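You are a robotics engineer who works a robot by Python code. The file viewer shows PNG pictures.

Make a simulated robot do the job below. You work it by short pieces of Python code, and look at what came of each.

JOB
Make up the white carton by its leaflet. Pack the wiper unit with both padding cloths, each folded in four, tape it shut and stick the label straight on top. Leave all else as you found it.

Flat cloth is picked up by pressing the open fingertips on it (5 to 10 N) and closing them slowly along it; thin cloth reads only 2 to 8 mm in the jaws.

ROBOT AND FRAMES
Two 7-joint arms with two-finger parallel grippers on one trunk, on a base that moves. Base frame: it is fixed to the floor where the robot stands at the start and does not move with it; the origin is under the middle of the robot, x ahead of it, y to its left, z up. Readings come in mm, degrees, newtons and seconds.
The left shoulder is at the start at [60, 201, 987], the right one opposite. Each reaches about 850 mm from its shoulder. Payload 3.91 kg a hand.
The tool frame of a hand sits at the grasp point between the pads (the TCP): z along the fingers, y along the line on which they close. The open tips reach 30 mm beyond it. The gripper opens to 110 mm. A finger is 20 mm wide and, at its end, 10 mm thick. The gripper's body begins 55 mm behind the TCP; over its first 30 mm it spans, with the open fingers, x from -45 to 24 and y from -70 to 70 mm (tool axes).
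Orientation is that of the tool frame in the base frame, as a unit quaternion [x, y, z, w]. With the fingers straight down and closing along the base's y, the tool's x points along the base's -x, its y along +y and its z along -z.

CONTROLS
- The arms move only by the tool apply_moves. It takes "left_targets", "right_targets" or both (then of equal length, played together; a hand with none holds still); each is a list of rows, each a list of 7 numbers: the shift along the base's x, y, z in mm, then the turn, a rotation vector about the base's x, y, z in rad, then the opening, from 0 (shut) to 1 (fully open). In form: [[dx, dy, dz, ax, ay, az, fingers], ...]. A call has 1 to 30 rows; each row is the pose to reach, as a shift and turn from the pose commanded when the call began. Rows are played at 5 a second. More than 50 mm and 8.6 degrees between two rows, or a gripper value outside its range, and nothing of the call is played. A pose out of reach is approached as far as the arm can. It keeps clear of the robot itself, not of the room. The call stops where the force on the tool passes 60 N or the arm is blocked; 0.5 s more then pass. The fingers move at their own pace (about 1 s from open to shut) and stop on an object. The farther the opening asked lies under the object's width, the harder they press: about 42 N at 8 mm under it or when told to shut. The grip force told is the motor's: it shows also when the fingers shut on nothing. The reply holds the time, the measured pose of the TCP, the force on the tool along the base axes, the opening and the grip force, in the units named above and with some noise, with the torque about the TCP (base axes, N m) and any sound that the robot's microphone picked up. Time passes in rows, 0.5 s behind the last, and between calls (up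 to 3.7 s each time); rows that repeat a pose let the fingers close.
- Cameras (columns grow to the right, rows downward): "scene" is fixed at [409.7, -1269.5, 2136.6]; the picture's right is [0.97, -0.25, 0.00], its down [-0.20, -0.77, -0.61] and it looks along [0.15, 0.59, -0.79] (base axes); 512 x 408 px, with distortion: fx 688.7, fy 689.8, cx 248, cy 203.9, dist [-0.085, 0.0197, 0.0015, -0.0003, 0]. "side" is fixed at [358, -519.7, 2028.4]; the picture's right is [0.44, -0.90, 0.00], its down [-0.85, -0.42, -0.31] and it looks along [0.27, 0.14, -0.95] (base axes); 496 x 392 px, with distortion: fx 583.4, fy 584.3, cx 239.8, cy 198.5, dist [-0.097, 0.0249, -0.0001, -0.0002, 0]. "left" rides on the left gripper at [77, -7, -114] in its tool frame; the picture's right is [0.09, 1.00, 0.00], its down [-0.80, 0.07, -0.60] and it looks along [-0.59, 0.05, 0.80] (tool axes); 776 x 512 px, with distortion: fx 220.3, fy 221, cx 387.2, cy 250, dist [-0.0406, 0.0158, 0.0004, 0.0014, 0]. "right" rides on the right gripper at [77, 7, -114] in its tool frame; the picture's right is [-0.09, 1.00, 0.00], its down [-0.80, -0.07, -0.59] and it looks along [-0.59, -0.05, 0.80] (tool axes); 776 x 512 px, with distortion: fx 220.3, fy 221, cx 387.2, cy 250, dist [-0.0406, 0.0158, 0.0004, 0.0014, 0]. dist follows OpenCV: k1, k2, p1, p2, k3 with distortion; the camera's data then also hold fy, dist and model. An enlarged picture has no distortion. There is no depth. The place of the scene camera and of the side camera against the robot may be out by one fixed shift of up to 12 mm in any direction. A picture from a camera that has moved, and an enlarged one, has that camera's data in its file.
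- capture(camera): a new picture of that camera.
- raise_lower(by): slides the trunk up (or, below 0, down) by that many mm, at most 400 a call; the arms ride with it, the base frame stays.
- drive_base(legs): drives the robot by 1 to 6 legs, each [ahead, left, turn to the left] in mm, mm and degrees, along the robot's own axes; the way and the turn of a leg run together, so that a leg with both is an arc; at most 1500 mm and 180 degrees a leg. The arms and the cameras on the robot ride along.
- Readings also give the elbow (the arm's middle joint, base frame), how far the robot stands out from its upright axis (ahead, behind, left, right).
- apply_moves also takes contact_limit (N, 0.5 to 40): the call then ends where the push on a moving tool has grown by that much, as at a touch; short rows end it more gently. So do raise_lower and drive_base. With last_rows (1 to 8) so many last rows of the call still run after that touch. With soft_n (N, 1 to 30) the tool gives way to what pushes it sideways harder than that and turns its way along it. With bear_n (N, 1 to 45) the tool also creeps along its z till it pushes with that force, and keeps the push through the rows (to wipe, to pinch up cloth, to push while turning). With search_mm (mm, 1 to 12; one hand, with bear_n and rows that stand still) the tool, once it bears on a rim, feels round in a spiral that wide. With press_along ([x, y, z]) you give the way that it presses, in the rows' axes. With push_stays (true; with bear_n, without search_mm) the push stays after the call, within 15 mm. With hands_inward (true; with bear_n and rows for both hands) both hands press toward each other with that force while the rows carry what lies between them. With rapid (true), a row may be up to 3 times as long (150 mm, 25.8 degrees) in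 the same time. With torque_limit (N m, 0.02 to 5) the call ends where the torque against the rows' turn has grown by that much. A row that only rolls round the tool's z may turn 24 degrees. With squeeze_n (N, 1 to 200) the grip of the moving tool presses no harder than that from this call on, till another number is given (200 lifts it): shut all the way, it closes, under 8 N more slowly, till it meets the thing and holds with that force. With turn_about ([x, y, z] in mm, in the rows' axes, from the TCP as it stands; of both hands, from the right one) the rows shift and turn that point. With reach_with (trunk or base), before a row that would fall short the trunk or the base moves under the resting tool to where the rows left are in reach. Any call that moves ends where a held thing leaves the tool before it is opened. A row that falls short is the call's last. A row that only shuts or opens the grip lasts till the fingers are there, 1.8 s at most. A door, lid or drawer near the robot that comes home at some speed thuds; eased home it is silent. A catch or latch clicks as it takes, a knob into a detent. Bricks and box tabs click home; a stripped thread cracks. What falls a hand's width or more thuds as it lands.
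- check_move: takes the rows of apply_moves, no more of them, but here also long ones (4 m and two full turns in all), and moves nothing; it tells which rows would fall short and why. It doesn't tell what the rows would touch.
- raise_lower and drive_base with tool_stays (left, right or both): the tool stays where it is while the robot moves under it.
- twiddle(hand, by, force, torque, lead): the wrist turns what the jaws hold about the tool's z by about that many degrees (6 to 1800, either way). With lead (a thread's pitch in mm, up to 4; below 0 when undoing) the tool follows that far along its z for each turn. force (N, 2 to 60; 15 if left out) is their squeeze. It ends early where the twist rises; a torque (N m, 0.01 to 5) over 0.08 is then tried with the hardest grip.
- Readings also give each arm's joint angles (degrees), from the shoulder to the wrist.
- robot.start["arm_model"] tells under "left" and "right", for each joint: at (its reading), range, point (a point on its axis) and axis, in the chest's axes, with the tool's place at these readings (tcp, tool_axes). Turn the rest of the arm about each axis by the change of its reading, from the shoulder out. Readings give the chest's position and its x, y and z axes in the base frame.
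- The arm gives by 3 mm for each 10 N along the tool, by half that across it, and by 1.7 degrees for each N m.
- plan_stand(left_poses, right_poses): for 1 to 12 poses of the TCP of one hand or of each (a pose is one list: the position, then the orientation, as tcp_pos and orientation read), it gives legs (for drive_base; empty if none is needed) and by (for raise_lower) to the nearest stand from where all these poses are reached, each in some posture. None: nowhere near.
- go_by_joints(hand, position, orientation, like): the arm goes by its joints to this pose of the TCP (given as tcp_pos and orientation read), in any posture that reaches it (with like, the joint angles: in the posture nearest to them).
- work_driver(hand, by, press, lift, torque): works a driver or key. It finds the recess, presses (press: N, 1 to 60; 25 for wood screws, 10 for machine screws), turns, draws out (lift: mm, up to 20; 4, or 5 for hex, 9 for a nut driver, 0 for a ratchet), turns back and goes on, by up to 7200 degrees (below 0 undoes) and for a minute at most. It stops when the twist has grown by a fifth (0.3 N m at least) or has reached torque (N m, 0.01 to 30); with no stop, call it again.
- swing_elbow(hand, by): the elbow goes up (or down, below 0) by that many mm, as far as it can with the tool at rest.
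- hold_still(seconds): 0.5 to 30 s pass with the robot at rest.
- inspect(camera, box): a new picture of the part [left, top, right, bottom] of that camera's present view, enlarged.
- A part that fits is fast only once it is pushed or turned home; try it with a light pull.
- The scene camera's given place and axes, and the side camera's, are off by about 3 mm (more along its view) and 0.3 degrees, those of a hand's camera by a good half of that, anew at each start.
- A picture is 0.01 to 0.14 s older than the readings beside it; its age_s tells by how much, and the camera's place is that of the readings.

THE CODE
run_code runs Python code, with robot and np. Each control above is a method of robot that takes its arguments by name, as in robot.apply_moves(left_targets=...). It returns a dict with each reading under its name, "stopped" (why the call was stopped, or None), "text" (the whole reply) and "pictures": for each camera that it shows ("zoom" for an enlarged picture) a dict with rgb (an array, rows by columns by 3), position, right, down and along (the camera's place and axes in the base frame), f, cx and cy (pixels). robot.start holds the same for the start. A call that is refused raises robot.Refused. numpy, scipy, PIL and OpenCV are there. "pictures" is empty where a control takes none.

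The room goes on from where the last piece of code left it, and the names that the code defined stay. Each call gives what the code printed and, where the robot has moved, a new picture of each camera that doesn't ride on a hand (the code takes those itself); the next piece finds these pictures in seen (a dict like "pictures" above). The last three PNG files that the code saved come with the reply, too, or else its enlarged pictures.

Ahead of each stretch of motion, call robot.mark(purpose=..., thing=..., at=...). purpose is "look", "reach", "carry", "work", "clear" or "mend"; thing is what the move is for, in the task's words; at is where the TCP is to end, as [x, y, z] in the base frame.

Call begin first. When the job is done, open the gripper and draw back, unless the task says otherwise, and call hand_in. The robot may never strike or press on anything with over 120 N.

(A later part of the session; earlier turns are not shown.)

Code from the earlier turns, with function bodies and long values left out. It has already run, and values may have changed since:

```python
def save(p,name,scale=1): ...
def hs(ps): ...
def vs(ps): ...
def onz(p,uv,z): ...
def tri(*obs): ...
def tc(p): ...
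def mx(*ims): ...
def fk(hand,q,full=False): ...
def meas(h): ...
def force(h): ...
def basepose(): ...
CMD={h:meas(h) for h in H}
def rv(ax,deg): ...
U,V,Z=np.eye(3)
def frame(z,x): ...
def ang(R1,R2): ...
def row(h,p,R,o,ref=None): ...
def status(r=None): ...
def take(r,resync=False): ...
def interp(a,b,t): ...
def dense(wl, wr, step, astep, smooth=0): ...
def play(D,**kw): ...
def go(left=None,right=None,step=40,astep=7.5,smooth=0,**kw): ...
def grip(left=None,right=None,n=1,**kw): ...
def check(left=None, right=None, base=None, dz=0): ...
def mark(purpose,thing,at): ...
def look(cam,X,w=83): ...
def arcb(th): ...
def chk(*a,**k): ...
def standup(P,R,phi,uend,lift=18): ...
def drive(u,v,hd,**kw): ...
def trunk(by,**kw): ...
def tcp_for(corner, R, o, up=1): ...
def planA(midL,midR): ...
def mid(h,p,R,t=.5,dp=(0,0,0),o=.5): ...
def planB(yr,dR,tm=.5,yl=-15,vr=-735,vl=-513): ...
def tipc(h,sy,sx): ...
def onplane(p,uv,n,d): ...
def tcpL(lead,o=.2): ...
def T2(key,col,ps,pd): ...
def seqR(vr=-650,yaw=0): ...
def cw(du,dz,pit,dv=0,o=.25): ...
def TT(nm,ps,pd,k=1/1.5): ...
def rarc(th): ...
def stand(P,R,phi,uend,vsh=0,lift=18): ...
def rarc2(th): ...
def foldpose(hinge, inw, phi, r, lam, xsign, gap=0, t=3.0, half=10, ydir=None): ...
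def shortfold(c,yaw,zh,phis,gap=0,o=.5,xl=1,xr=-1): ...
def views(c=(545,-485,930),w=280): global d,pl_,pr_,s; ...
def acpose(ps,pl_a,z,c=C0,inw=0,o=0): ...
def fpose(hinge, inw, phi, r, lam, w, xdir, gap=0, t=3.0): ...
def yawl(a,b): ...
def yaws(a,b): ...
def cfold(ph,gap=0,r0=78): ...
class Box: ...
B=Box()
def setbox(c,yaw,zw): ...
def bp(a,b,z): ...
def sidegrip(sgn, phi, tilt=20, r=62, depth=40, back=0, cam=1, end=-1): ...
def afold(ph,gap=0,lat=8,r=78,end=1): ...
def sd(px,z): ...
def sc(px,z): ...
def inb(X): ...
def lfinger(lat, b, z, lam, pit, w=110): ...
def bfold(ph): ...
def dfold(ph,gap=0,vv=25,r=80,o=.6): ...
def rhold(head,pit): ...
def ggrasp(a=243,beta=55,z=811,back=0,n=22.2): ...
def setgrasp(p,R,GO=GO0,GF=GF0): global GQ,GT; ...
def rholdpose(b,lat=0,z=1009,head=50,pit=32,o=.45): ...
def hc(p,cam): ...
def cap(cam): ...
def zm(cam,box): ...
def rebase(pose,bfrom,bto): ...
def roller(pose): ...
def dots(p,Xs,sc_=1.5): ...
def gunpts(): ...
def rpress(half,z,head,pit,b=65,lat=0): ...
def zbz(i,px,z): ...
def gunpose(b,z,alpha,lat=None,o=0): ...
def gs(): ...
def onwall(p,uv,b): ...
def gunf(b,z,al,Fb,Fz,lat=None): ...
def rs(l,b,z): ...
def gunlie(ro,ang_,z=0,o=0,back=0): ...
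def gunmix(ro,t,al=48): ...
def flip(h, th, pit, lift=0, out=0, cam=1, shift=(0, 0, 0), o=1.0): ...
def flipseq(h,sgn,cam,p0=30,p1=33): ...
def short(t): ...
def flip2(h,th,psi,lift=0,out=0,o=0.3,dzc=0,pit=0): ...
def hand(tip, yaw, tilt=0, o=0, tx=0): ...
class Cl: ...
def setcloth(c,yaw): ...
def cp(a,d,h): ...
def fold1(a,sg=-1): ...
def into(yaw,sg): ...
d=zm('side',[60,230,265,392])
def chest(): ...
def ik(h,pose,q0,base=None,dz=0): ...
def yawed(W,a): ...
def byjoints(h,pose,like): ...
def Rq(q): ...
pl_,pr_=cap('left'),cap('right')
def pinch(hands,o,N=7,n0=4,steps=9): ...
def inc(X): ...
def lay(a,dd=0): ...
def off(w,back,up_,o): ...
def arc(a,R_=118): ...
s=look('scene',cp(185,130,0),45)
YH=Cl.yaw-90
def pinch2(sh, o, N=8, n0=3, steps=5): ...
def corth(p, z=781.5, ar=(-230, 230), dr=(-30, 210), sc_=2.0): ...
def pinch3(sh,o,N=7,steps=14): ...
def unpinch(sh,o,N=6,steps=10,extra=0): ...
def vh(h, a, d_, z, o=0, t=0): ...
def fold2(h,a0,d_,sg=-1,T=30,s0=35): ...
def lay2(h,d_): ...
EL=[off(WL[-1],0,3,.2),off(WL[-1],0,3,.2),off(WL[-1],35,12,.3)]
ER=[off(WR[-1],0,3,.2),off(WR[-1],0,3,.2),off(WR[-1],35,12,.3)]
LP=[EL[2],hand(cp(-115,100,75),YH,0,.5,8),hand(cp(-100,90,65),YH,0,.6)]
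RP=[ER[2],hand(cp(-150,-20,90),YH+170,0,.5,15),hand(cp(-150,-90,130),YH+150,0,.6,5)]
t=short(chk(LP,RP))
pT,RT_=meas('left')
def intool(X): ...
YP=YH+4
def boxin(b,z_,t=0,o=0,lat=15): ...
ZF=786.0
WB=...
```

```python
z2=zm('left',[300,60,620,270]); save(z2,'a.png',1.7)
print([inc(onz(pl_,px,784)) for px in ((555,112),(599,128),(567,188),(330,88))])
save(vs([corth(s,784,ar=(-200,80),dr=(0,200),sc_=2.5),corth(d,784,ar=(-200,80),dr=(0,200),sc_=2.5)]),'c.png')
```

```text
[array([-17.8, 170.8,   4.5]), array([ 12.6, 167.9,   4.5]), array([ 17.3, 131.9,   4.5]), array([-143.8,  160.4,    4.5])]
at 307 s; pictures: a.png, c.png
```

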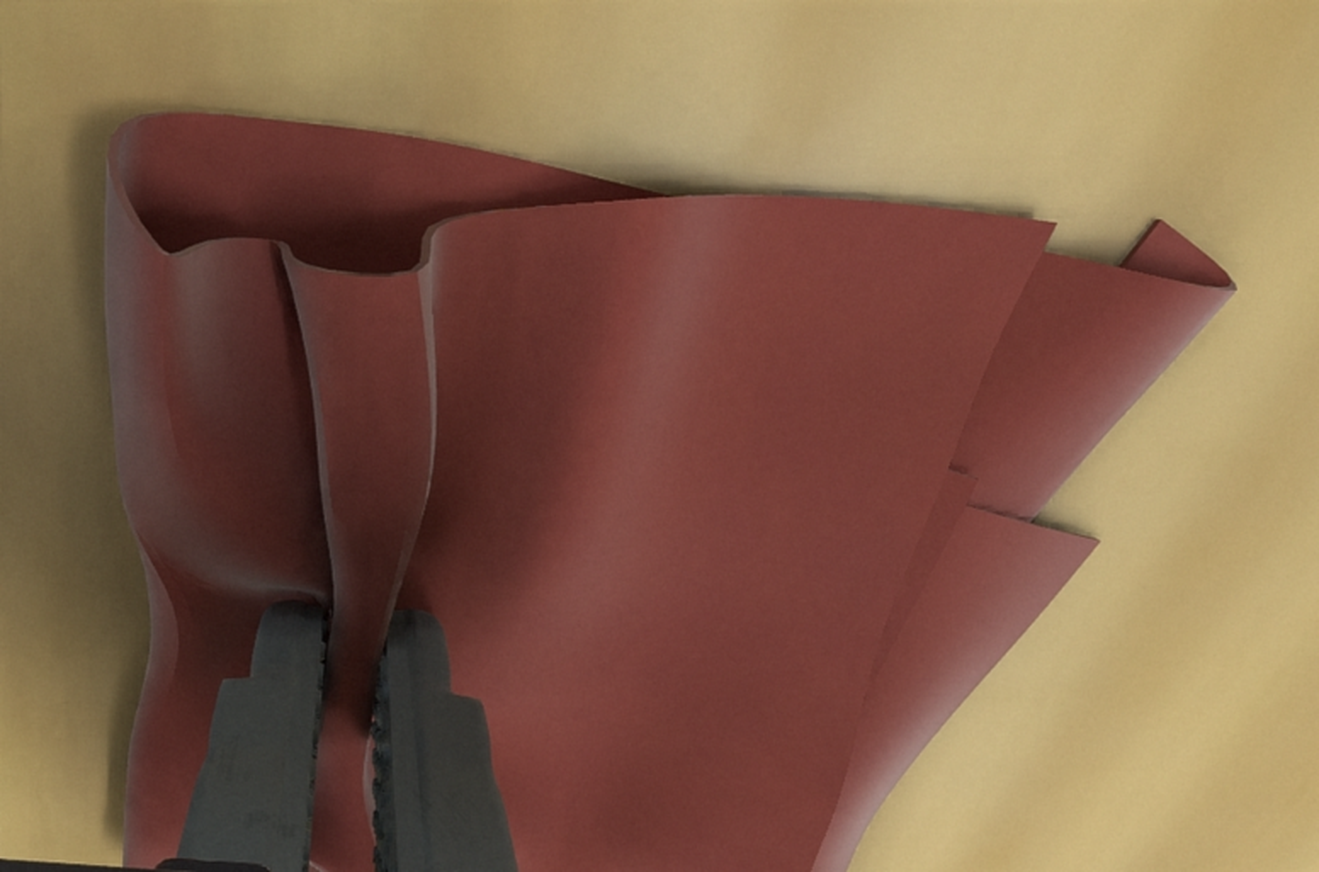

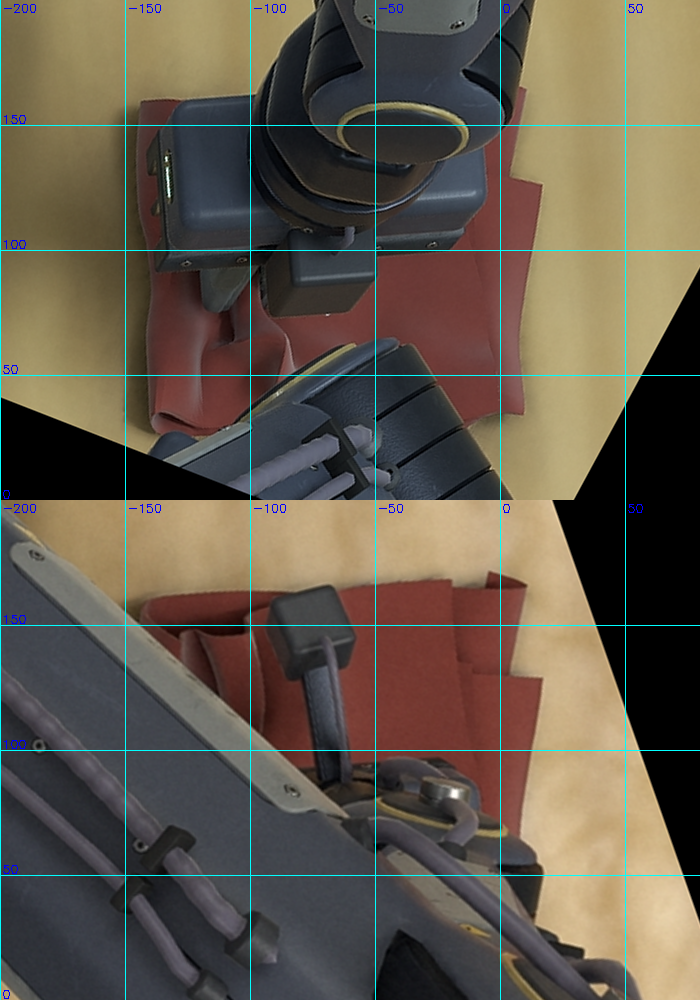

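```python
CMD['left']=(meas('left')[0]-0.42*force('left')[2]*Z,meas('left')[1])
mark('carry','folded red cloth into the carton',boxin(-17,ZF+10)[0])
go([hand(cp(-103,88,20),YP),hand(cp(-95,88,60),YP)],step=14); status()
views((520,-870,820),140)
z2=zm('left',[280,60,600,270]); save(z2,'c.png',1.5)
```

```text
>> None | left joints allow a turn about the tool's z of: [170.0, -280.0]
left: p[ 517.9 -865.2  870.4] z[-0.0, 0.0, -1.0] x[0.04, 1.0, 0.0] w 4.1 g 42.4 F[-0.1  0.3 -0.3] M[-0.03, -0.0, 0.02] q[-41, 53, -38, 117, 24, 24, -72] err [-0.9  0.2  0.9] 0.2
right: p[  443.  -1038.6   939.5] z[0.05, 0.07, -1.0] x[-0.6, -0.8, -0.08] w 66.5 g 0.1 F[0.3 0.2 0.4] M[-0.02, 0.03, 0.01] q[-2, 42, 24, 110, -45, 45, -26] err [ 0.3  0.  -0.1] 0.0
base [ 119.  -781.6  -29.6] chest z 1107.6 t 308.4
at 308 s; pictures: scene, side, a.png, b.png, c.png
```

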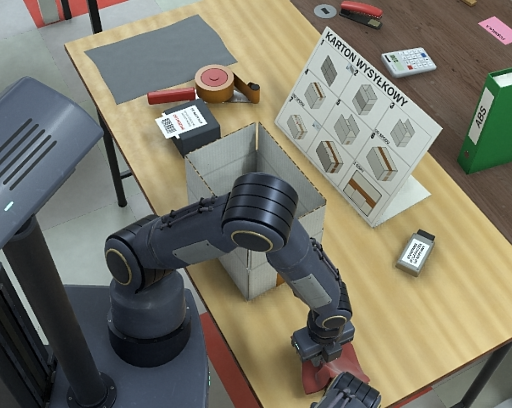

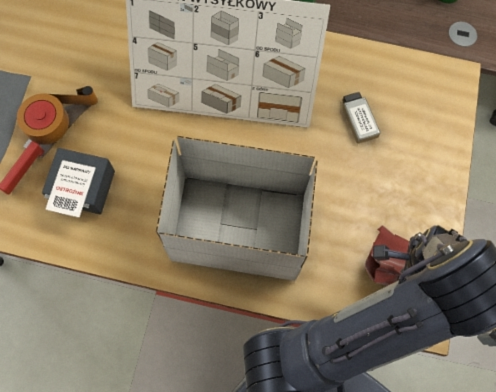

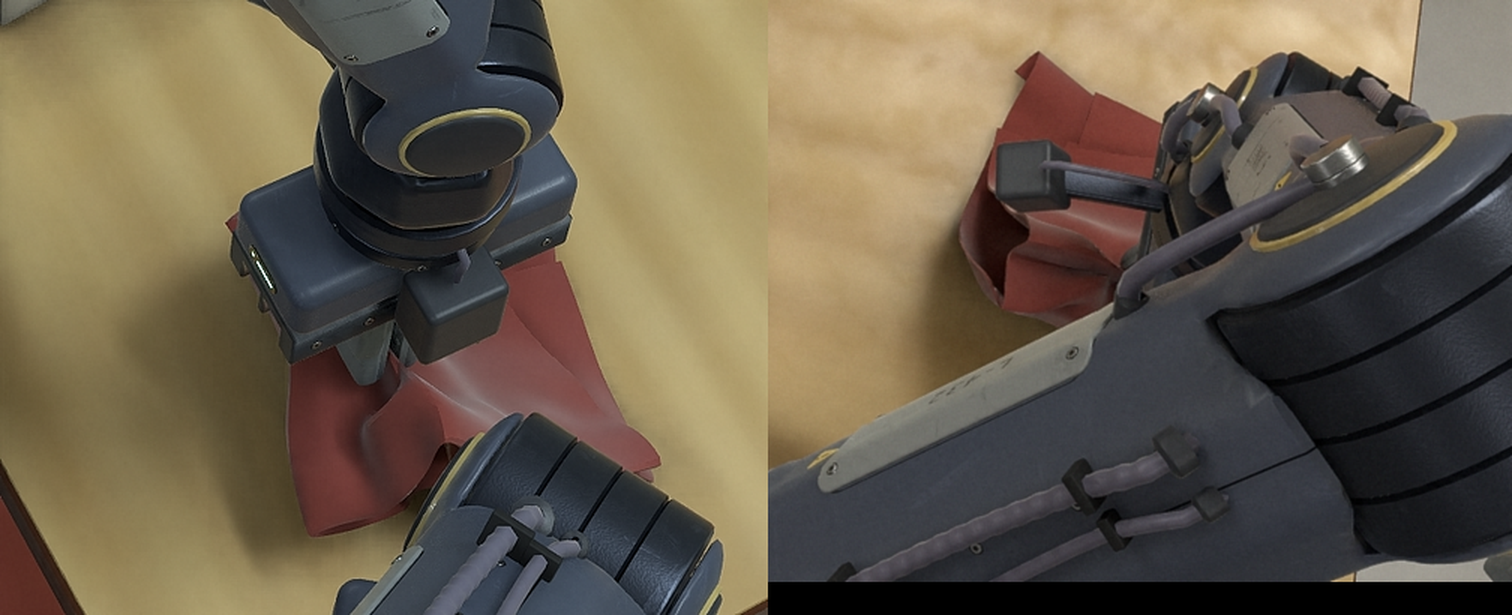

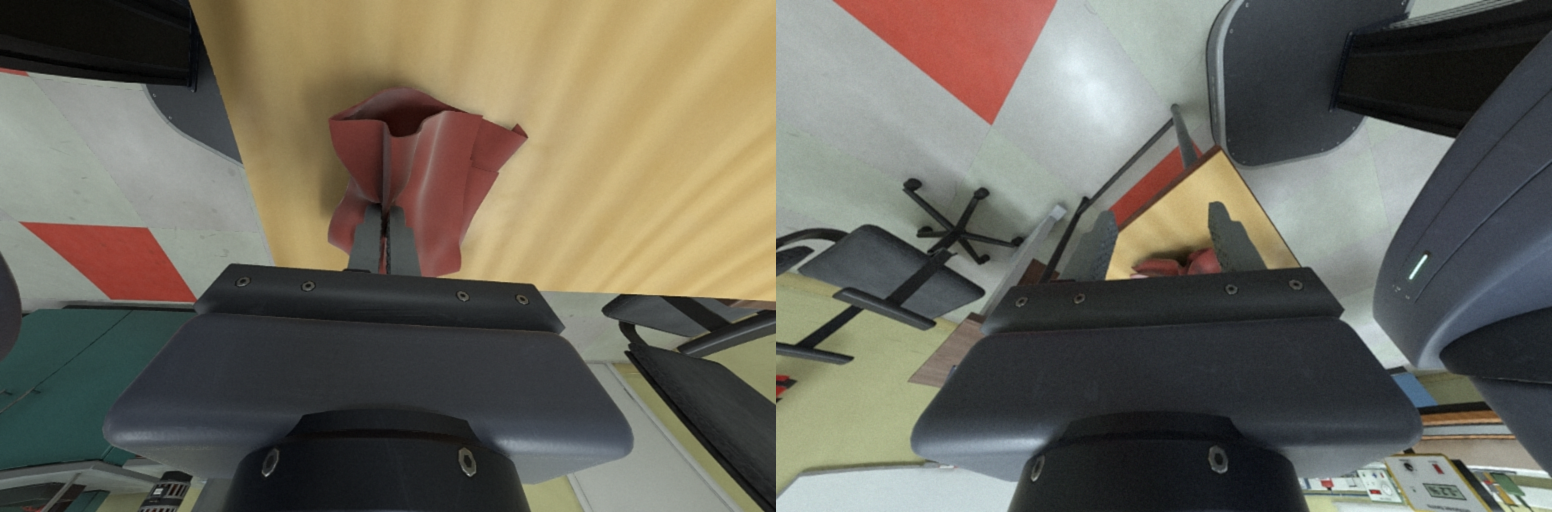

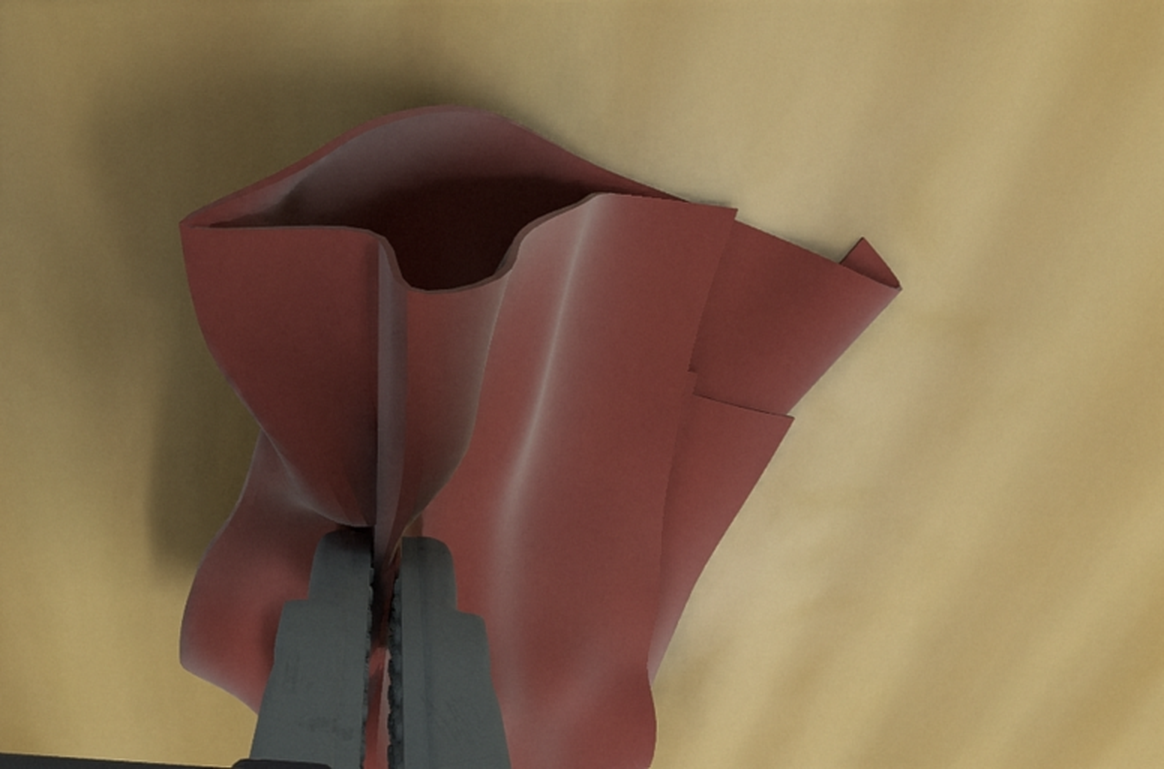

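```python
mark('mend','folded red cloth: set back, only two layers were caught',hand(cp(-135,88,4),0)[0])
go([hand(cp(-104,88,25),YP),hand(cp(-108,88,3),YP)],step=12); status()
r=unpinch({'left':-29*Cl.u},.58,N=6); status()
CMD['left']=(meas('left')[0]-0.42*force('left')[2]*Z,meas('left')[1])
go([hand(cp(-139,88,25),YP,0,.55),hand(cp(-165,88,32),YP,0,.48)],step=14); CMD['left']=meas('left')
views((480,-860,800),140)
save(vs([corth(s,784,ar=(-230,80),dr=(0,200),sc_=2.5),corth(d,784,ar=(-230,80),dr=(0,200),sc_=2.5)]),'c.png')
```

```text
>> None | left joints allow a turn about the tool's z of: [180.0, -280.0]
left: p[ 504.9 -864.1  816. ] z[0.0, 0.0, -1.0] x[0.04, 1.0, 0.0] w 4.1 g 42.0 F[ 0.5 -1.3  8. ] M[0.07, 0.02, 0.02] q[-34, 60, -30, 117, 27, 14, -73] err [-1.  -0.1  3.5] 0.2
right: p[  442.6 -1038.7   939.5] z[0.05, 0.07, -1.0] x[-0.59, -0.8, -0.08] w 66.5 g 0.1 F[ 0.1 -0.   0.1] M[0.01, -0.0, 0.01] q[-2, 42, 24, 110, -45, 45, -26] err [-0.1 -0.1 -0.1] 0.1
base [ 119.  -781.7  -29.6] chest z 1107.8 t 310.1
>> None | left joints allow a turn about the tool's z of: [190.0, -280.0]
left: p[ 477.2 -860.7  814.1] z[0.01, 0.0, -1.0] x[0.05, 1.0, 0.0] w 62.8 g 0.0 F[ 1.6 -0.1  5.2] M[-0.01, -0.21, 0.0] q[-36, 60, -28, 122, 28, 10, -72] err [0. 0. 0.] 0.0
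right: p[  442.9 -1038.6   939.4] z[0.05, 0.07, -1.0] x[-0.6, -0.8, -0.08] w 66.5 g 0.0 F[-0.2 -0.1  0.1] M[0.02, -0.05, 0.0] q[-2, 42, 24, 110, -45, 45, -26] err [0. 0. 0.] 0.0
base [ 119.  -781.6  -29.6] chest z 1107.6 t 312.6
>> None | left joints allow a turn about the tool's z of: [190.0, -280.0]
at 314 s; pictures: scene, side, a.png, b.png, c.png
```

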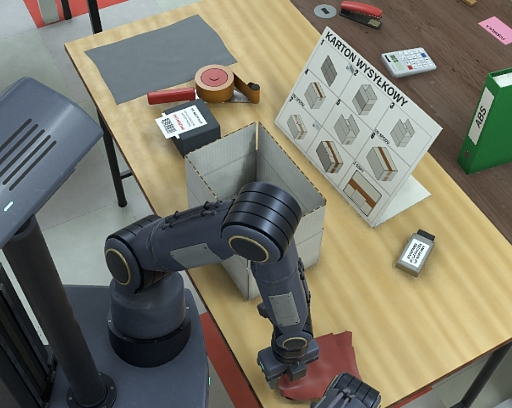

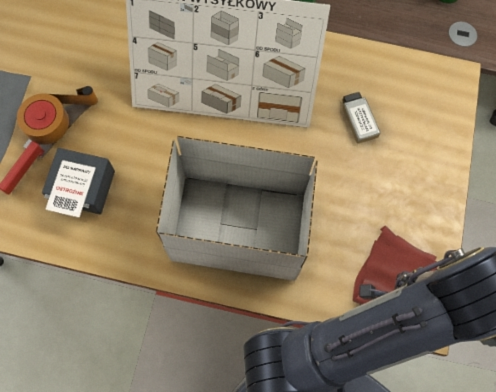

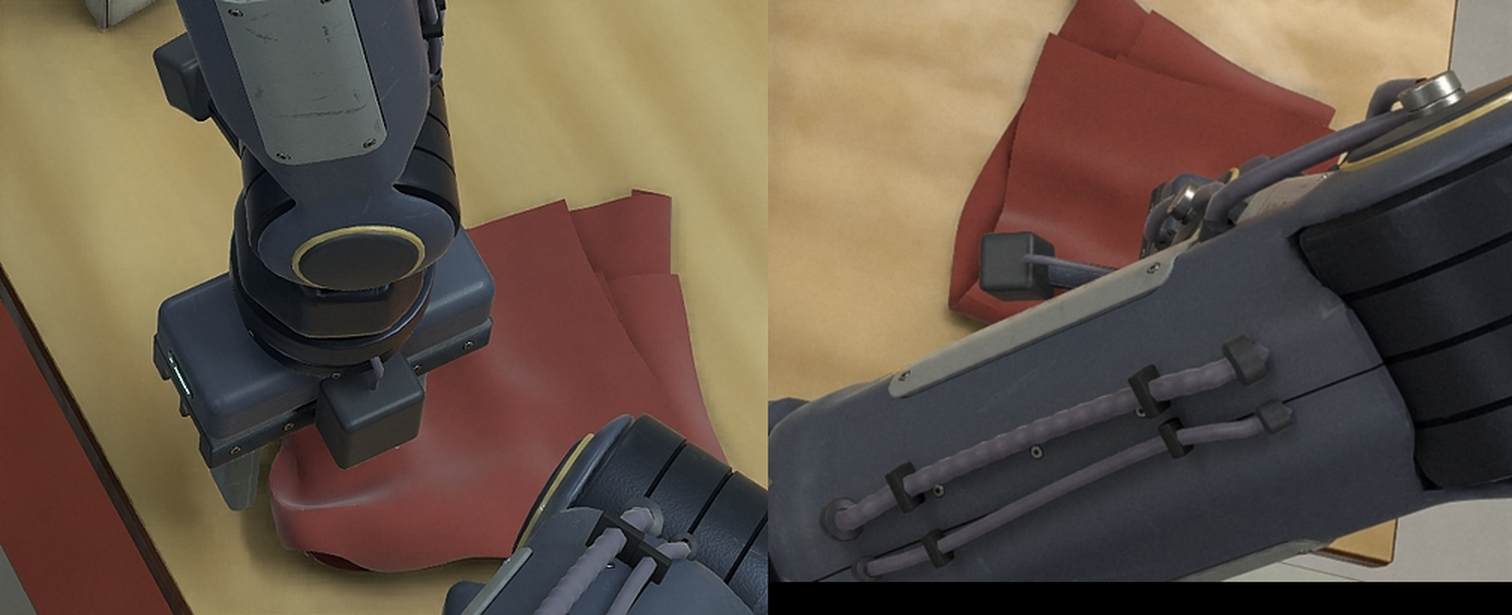

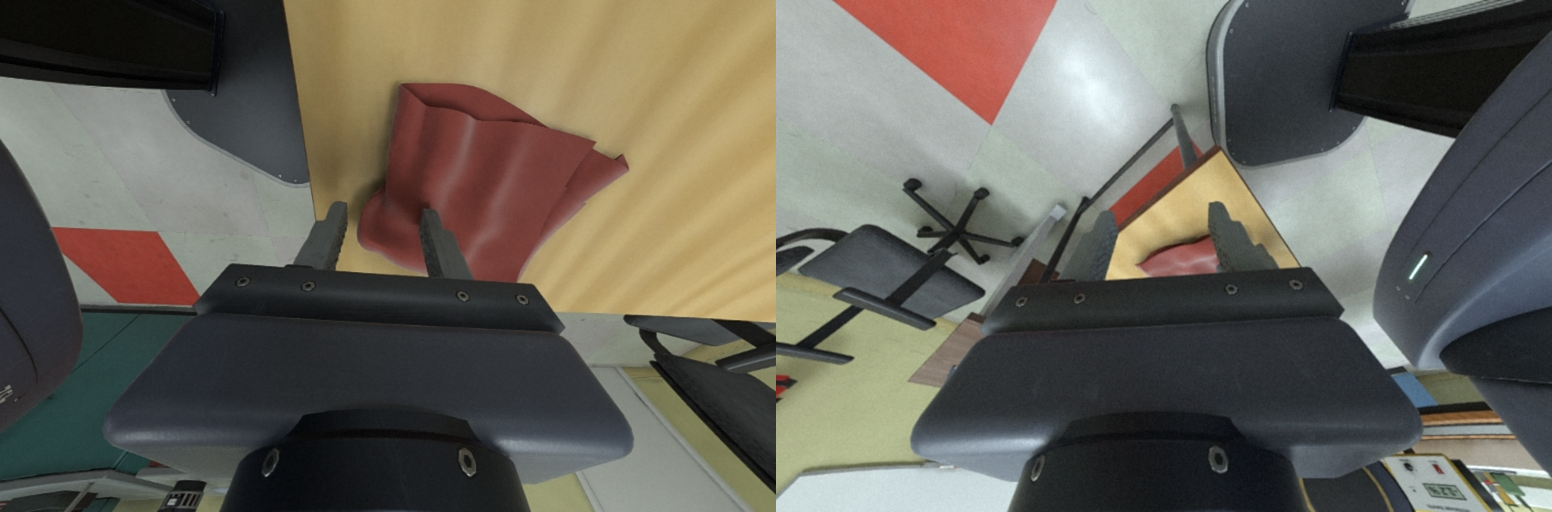

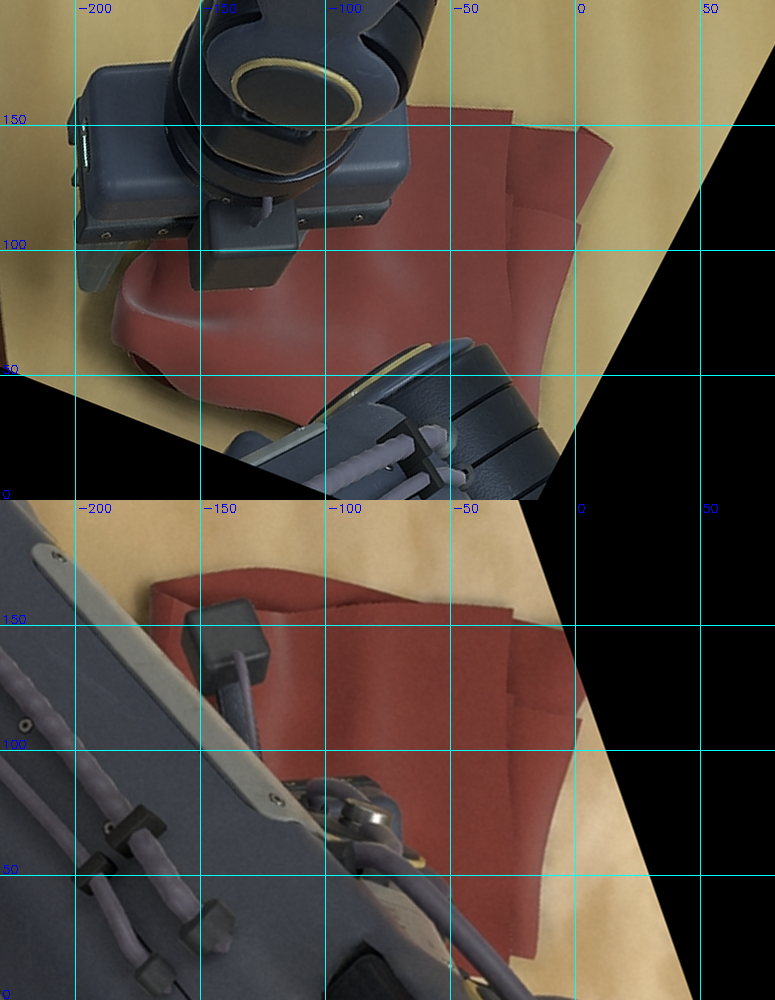

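```python
z1=look('scene',cp(-150,65,10),55); z2=zm('left',[320,60,640,280]); z3=zm('right',[330,215,450,295])
save(z1,'a.png',2); save(z2,'b.png',1.6); save(z3,'c.png',1.3)
```

```text
at 314 s; pictures: a.png, b.png, c.png
```

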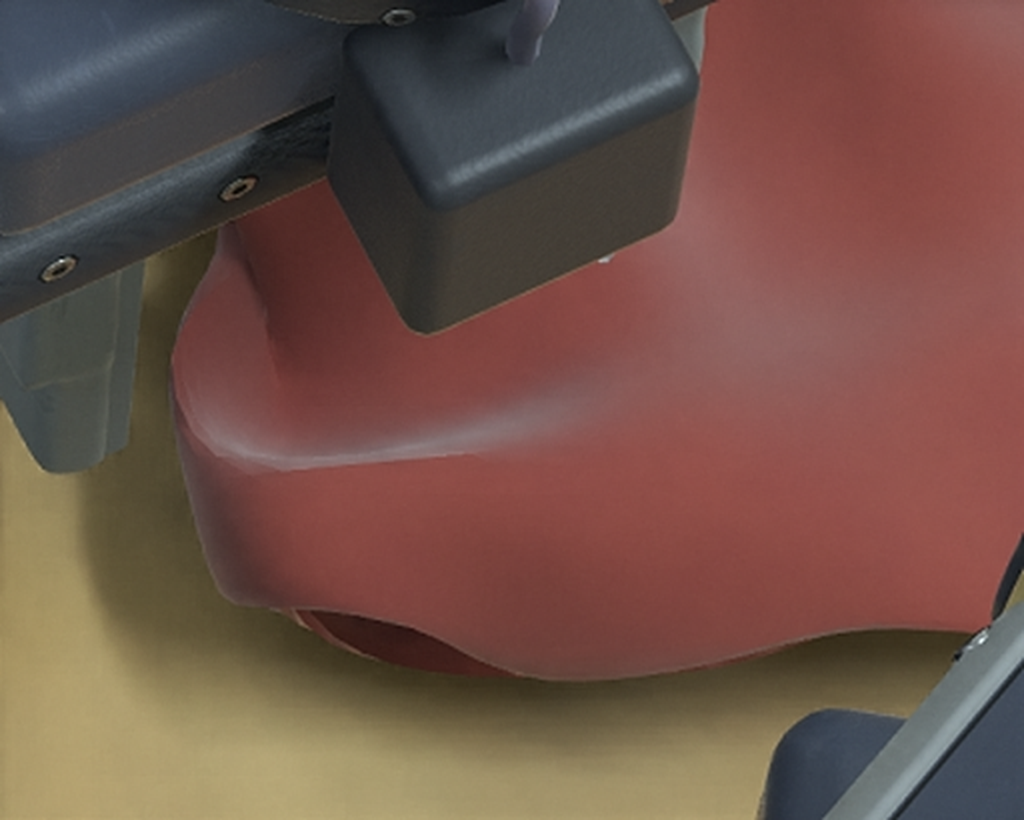

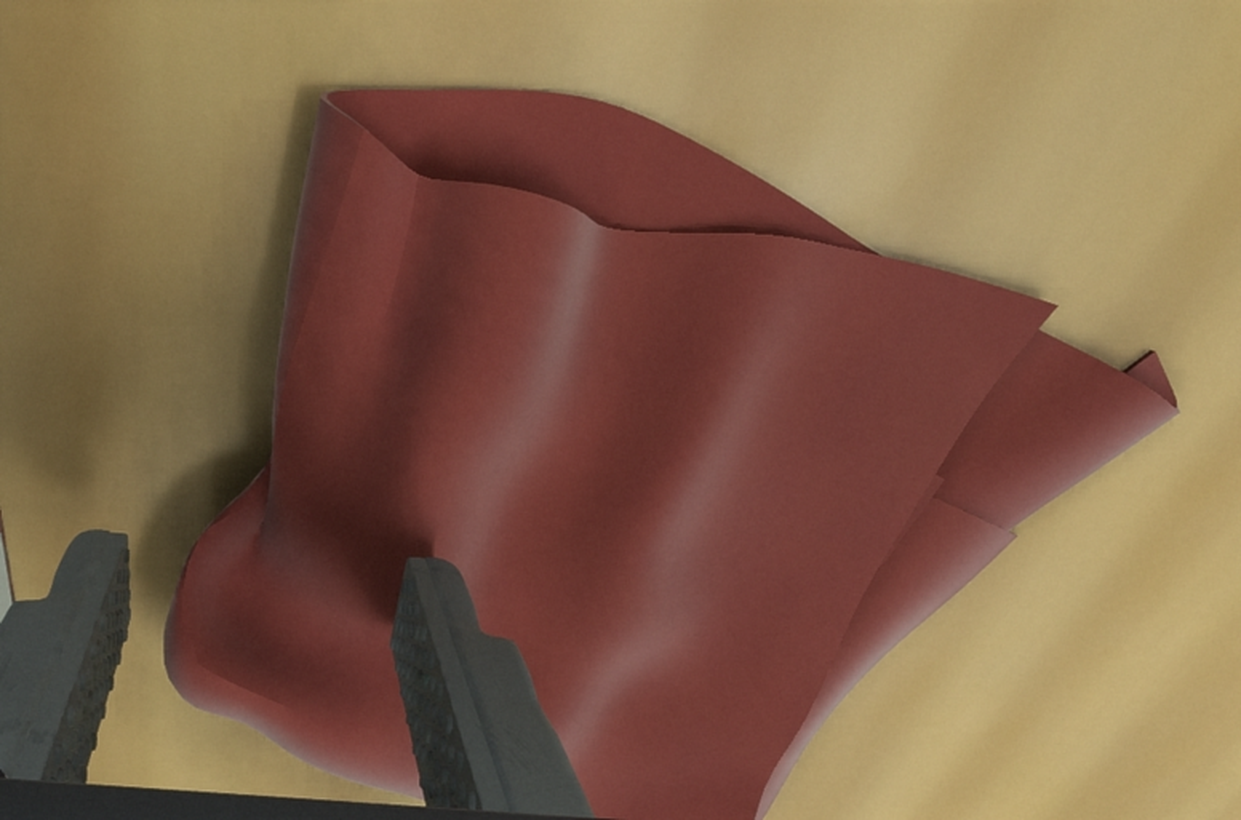

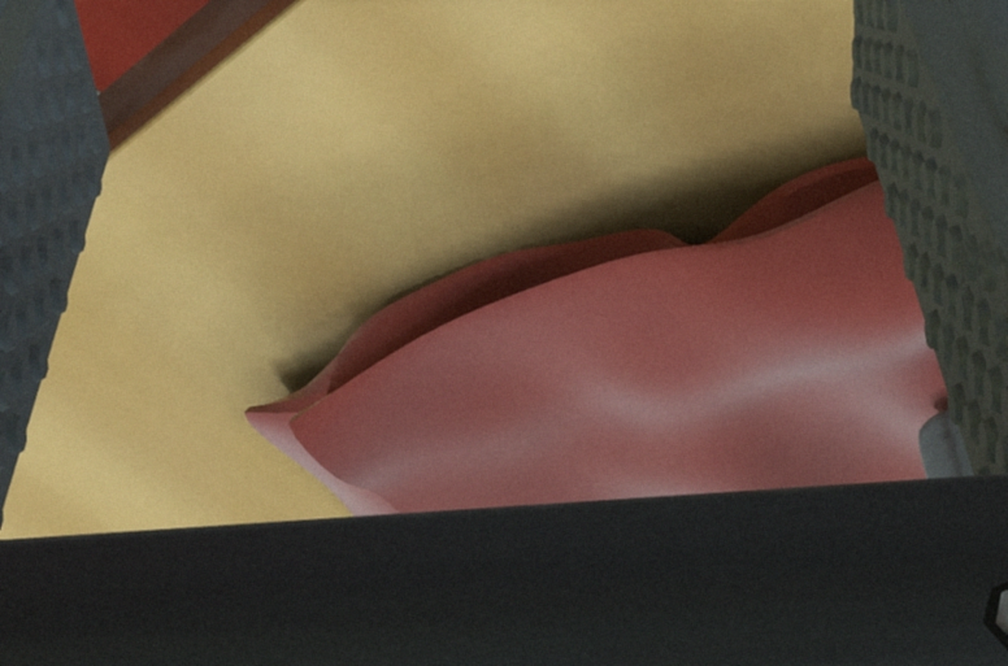

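```python
mark('reach','folded red cloth, by its fold',hand(cp(-171,86,3),0)[0])
go([hand(cp(-171,86,18),YP,0,.48),hand(cp(-171,86,2.5),YP,0,.48)],step=12); status()
z1=look('scene',cp(-150,65,10),70); z2=zm('left',[280,60,600,280]); save(hs([z1,z2]),'a.png',1.2)
r=pinch3({'left':20*Cl.u},.48,N=7,steps=9); status()
z1=look('scene',cp(-150,65,10),70); z2=zm('left',[280,60,600,280]); save(hs([z1,z2]),'b.png',1.2)
```

```text
>> None | left joints allow a turn about the tool's z of: [200.0, -280.0]
left: p[ 442.4 -859.   814.8] z[-0.0, 0.0, -1.0] x[0.04, 1.0, 0.0] w 52.4 g 0.0 F[-0.9  0.2  5.9] M[0.03, -0.16, 0.01] q[-38, 59, -25, 126, 29, 6, -69] err [-0.7  0.1  2.8] 0.1
right: p[  442.5 -1038.6   939.6] z[0.05, 0.07, -1.0] x[-0.59, -0.8, -0.08] w 66.5 g 0.1 F[0.1 0.1 0. ] M[-0.01, 0.01, 0.01] q[-2, 42, 24, 110, -45, 45, -26] err [-0.4 -0.   0.2] 0.2
base [ 119.  -781.7  -29.6] chest z 1107.8 t 315.1
>> None | left joints allow a turn about the tool's z of: [190.0, -280.0]
left: p[ 462.5 -861.   814.6] z[-0.01, -0.0, -1.0] x[0.04, 1.0, -0.0] w 6.7 g 5.5 F[-2.1  0.3  6.5] M[0.03, -0.02, 0.01] q[-36, 59, -26, 123, 27, 9, -70] err [0. 0. 0.] 0.0
right: p[  442.8 -1038.7   939.5] z[0.05, 0.07, -1.0] x[-0.6, -0.8, -0.08] w 66.5 g 0.1 F[0.1 0.1 0. ] M[0.0, 0.01, 0.01] q[-2, 42, 24, 110, -45, 45, -26] err [0. 0. 0.] 0.0
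base [ 119.  -781.6  -29.6] chest z 1107.6 t 319.4
at 320 s; pictures: scene, side, a.png, b.png
```

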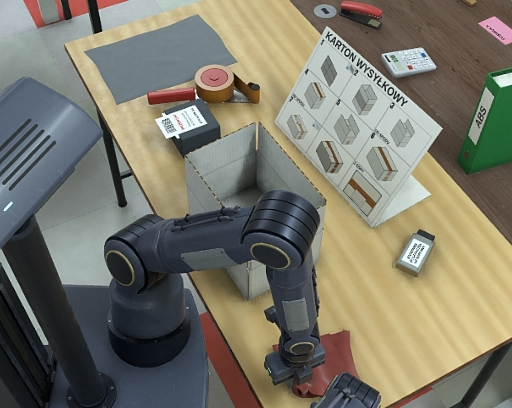

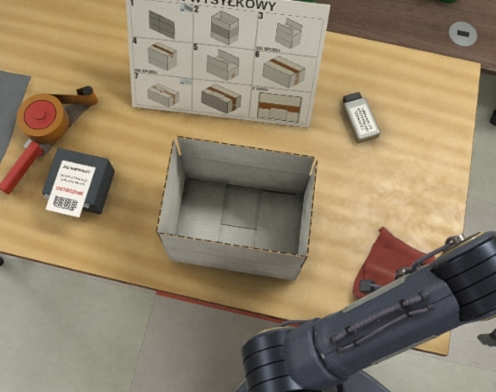

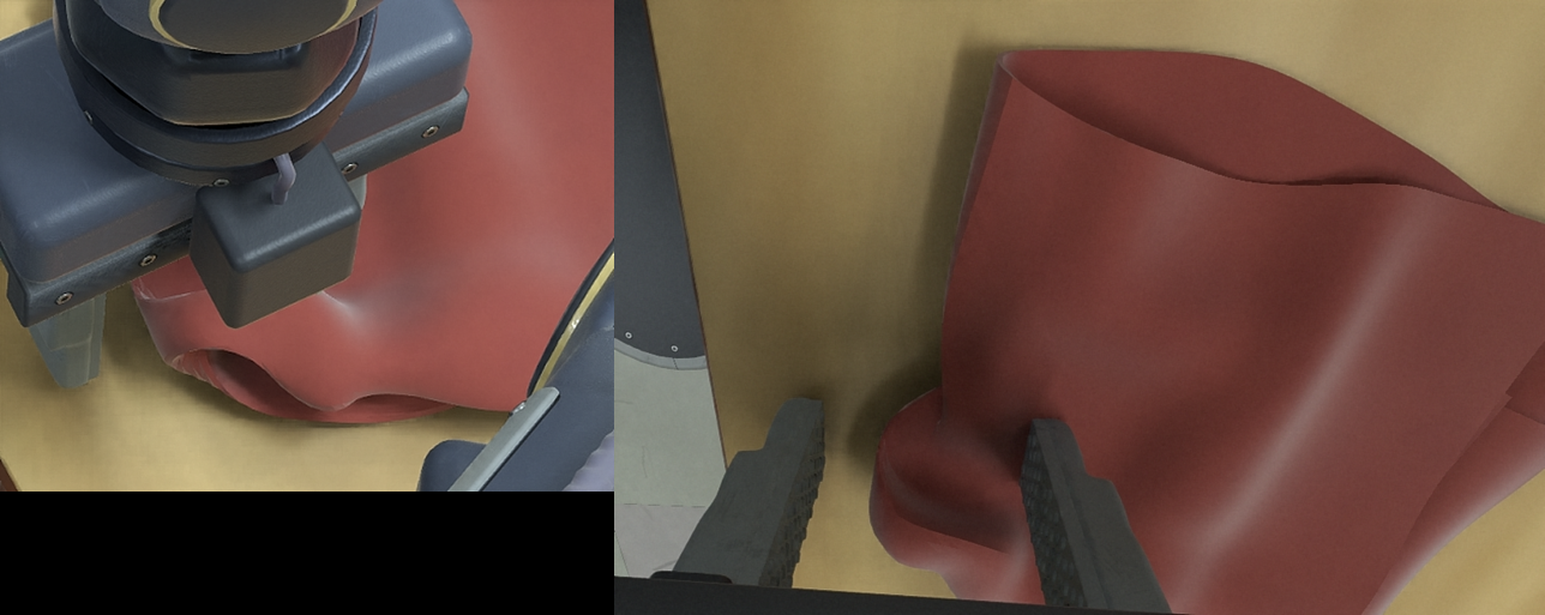

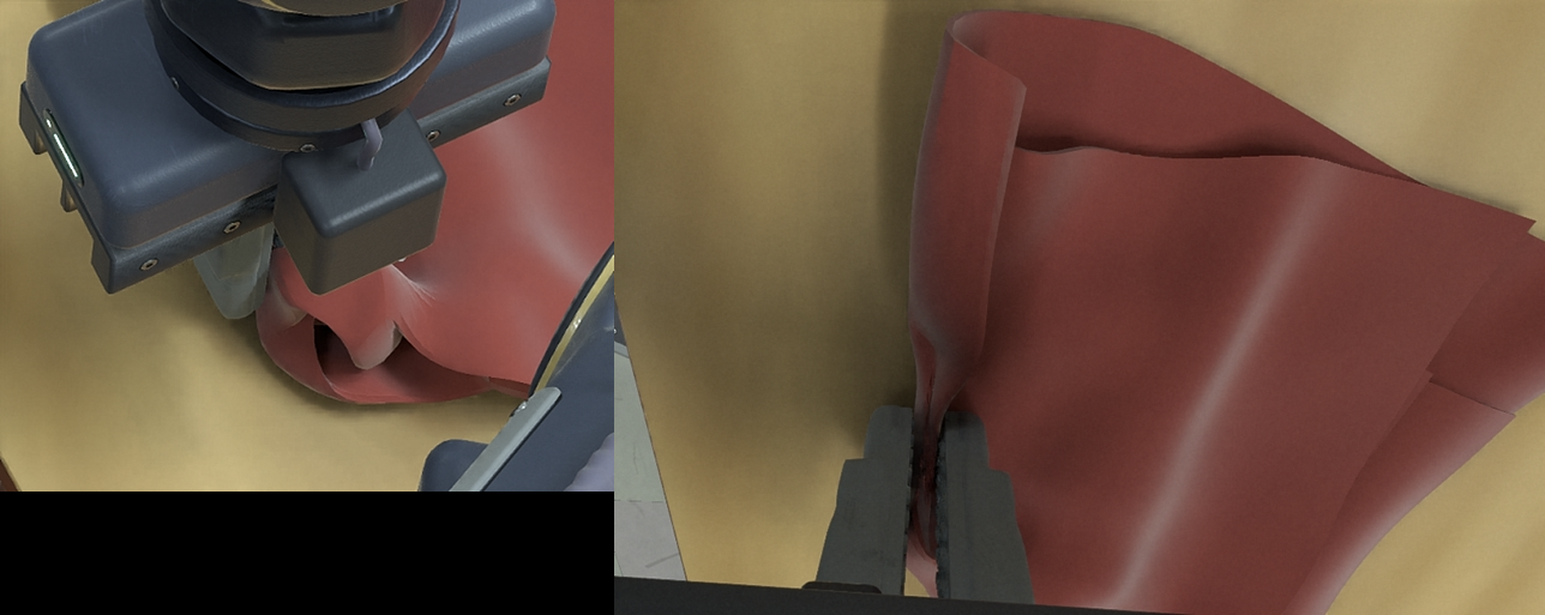

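```python
CMD['left']=(meas('left')[0]-0.42*force('left')[2]*Z,meas('left')[1])
mark('carry','folded red cloth into the carton',boxin(-17,ZF+10)[0])
a0=inc(meas('left')[0])[0]
go([hand(cp(a0,86,2.5),YP)]*2+[hand(cp(a0+8,86,40),YP),hand(cp(a0+50,92,130),YP+5),hand(cp(a0+80,105,215),YP+20)],step=25); status()
views((540,-850,880),170)
```

```text
>> None | left joints allow a turn about the tool's z of: [150.0, -270.0]
left: p[ 545.  -850.8 1025.4] z[0.0, 0.0, -1.0] x[-0.31, 0.95, 0.0] w 3.0 g 41.9 F[-0.1 -0.1 -0.1] M[0.01, -0.02, -0.05] q[-60, 37, -62, 110, 15, 52, -49] err [1.  0.3 0.9] 0.2
right: p[  443.  -1038.5   939.5] z[0.05, 0.07, -1.0] x[-0.6, -0.8, -0.08] w 66.5 g 0.0 F[ 0.1 -0.   0.1] M[0.01, -0.0, 0.01] q[-2, 42, 24, 110, -45, 45, -26] err [0.1 0.2 0. ] 0.0
base [ 119.  -781.6  -29.6] chest z 1107.3 t 322.7
at 325 s; pictures: scene, side, a.png, b.png
```

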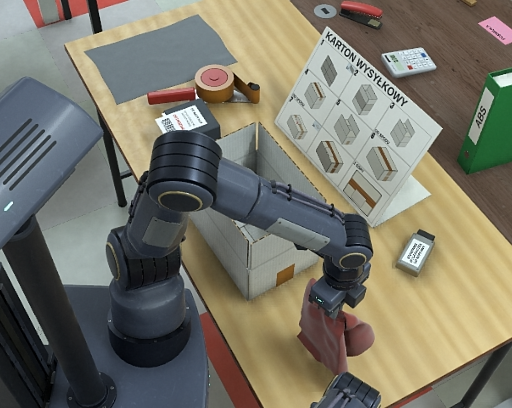

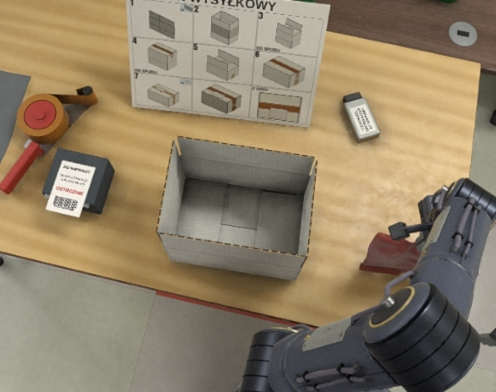

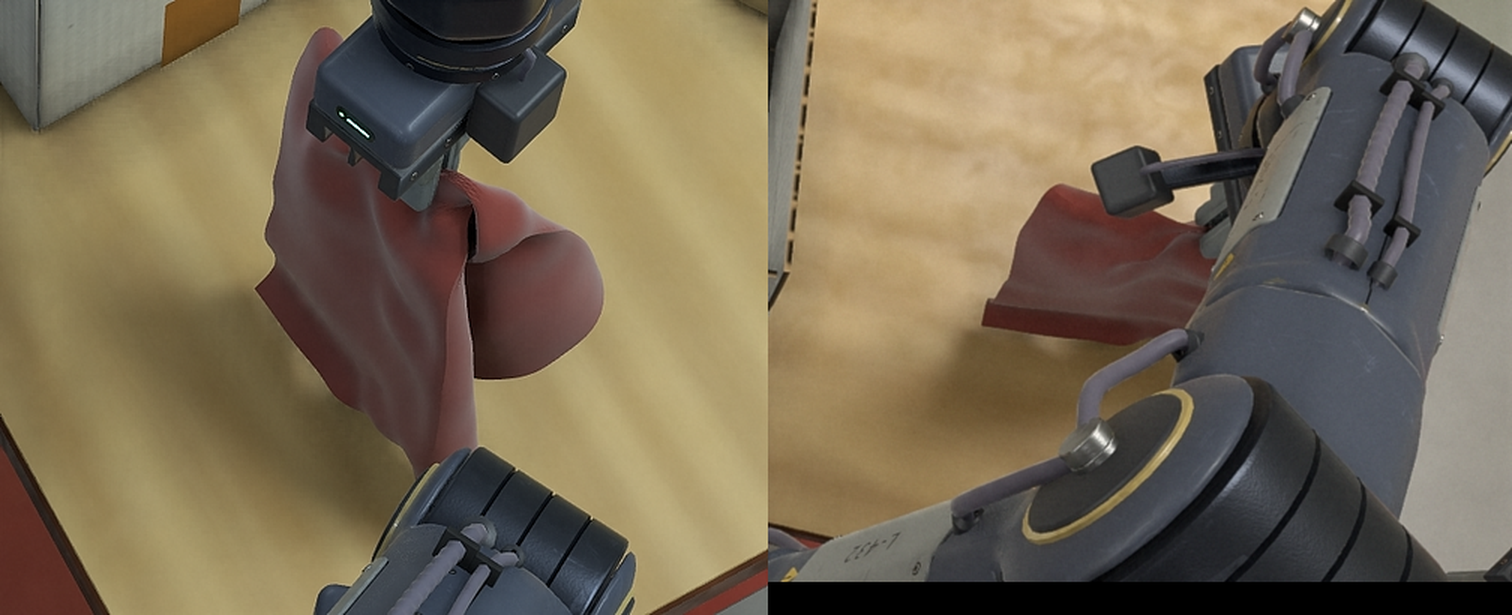

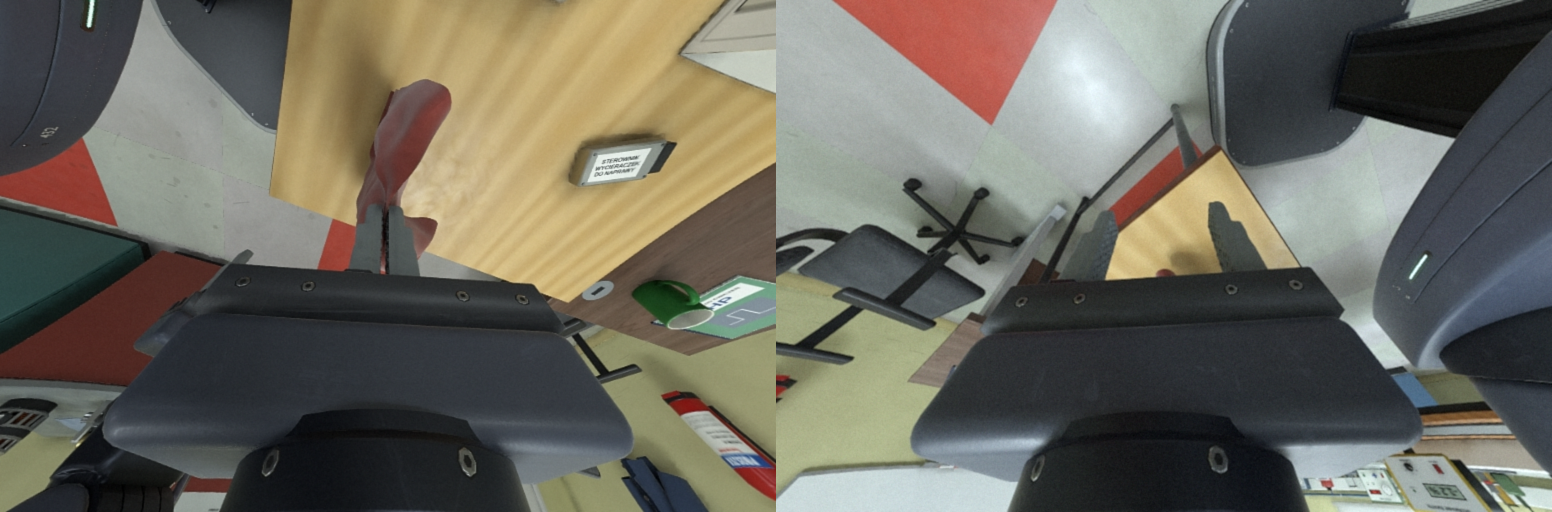

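```python
z1=look('scene',(545,-850,915),95); z2=zm('left',[290,60,560,280]); save(z1,'a.png',2); save(z2,'b.png',1.5)
print(tri((s,(256/1.5,289/1.5)),(d,(982/1.5-512,325/1.5))), tri((s,(326/1.5,28/1.5)),(d,(1057/1.5-512,185/1.5)),(pl_,(428,80))), tri((s,(604/1.5,295/1.5)),(pl_,(436,222))))
```

```text
(array([ 521.4, -781.1,  789.5]), [0.0, 0.0]) (array([ 542.4, -771.4, 1003.2]), [4.7, 5.0, 8.4]) (array([ 635.5, -890.1,  873.7]), [2.3, 2.3])
at 325 s; pictures: a.png, b.png
```

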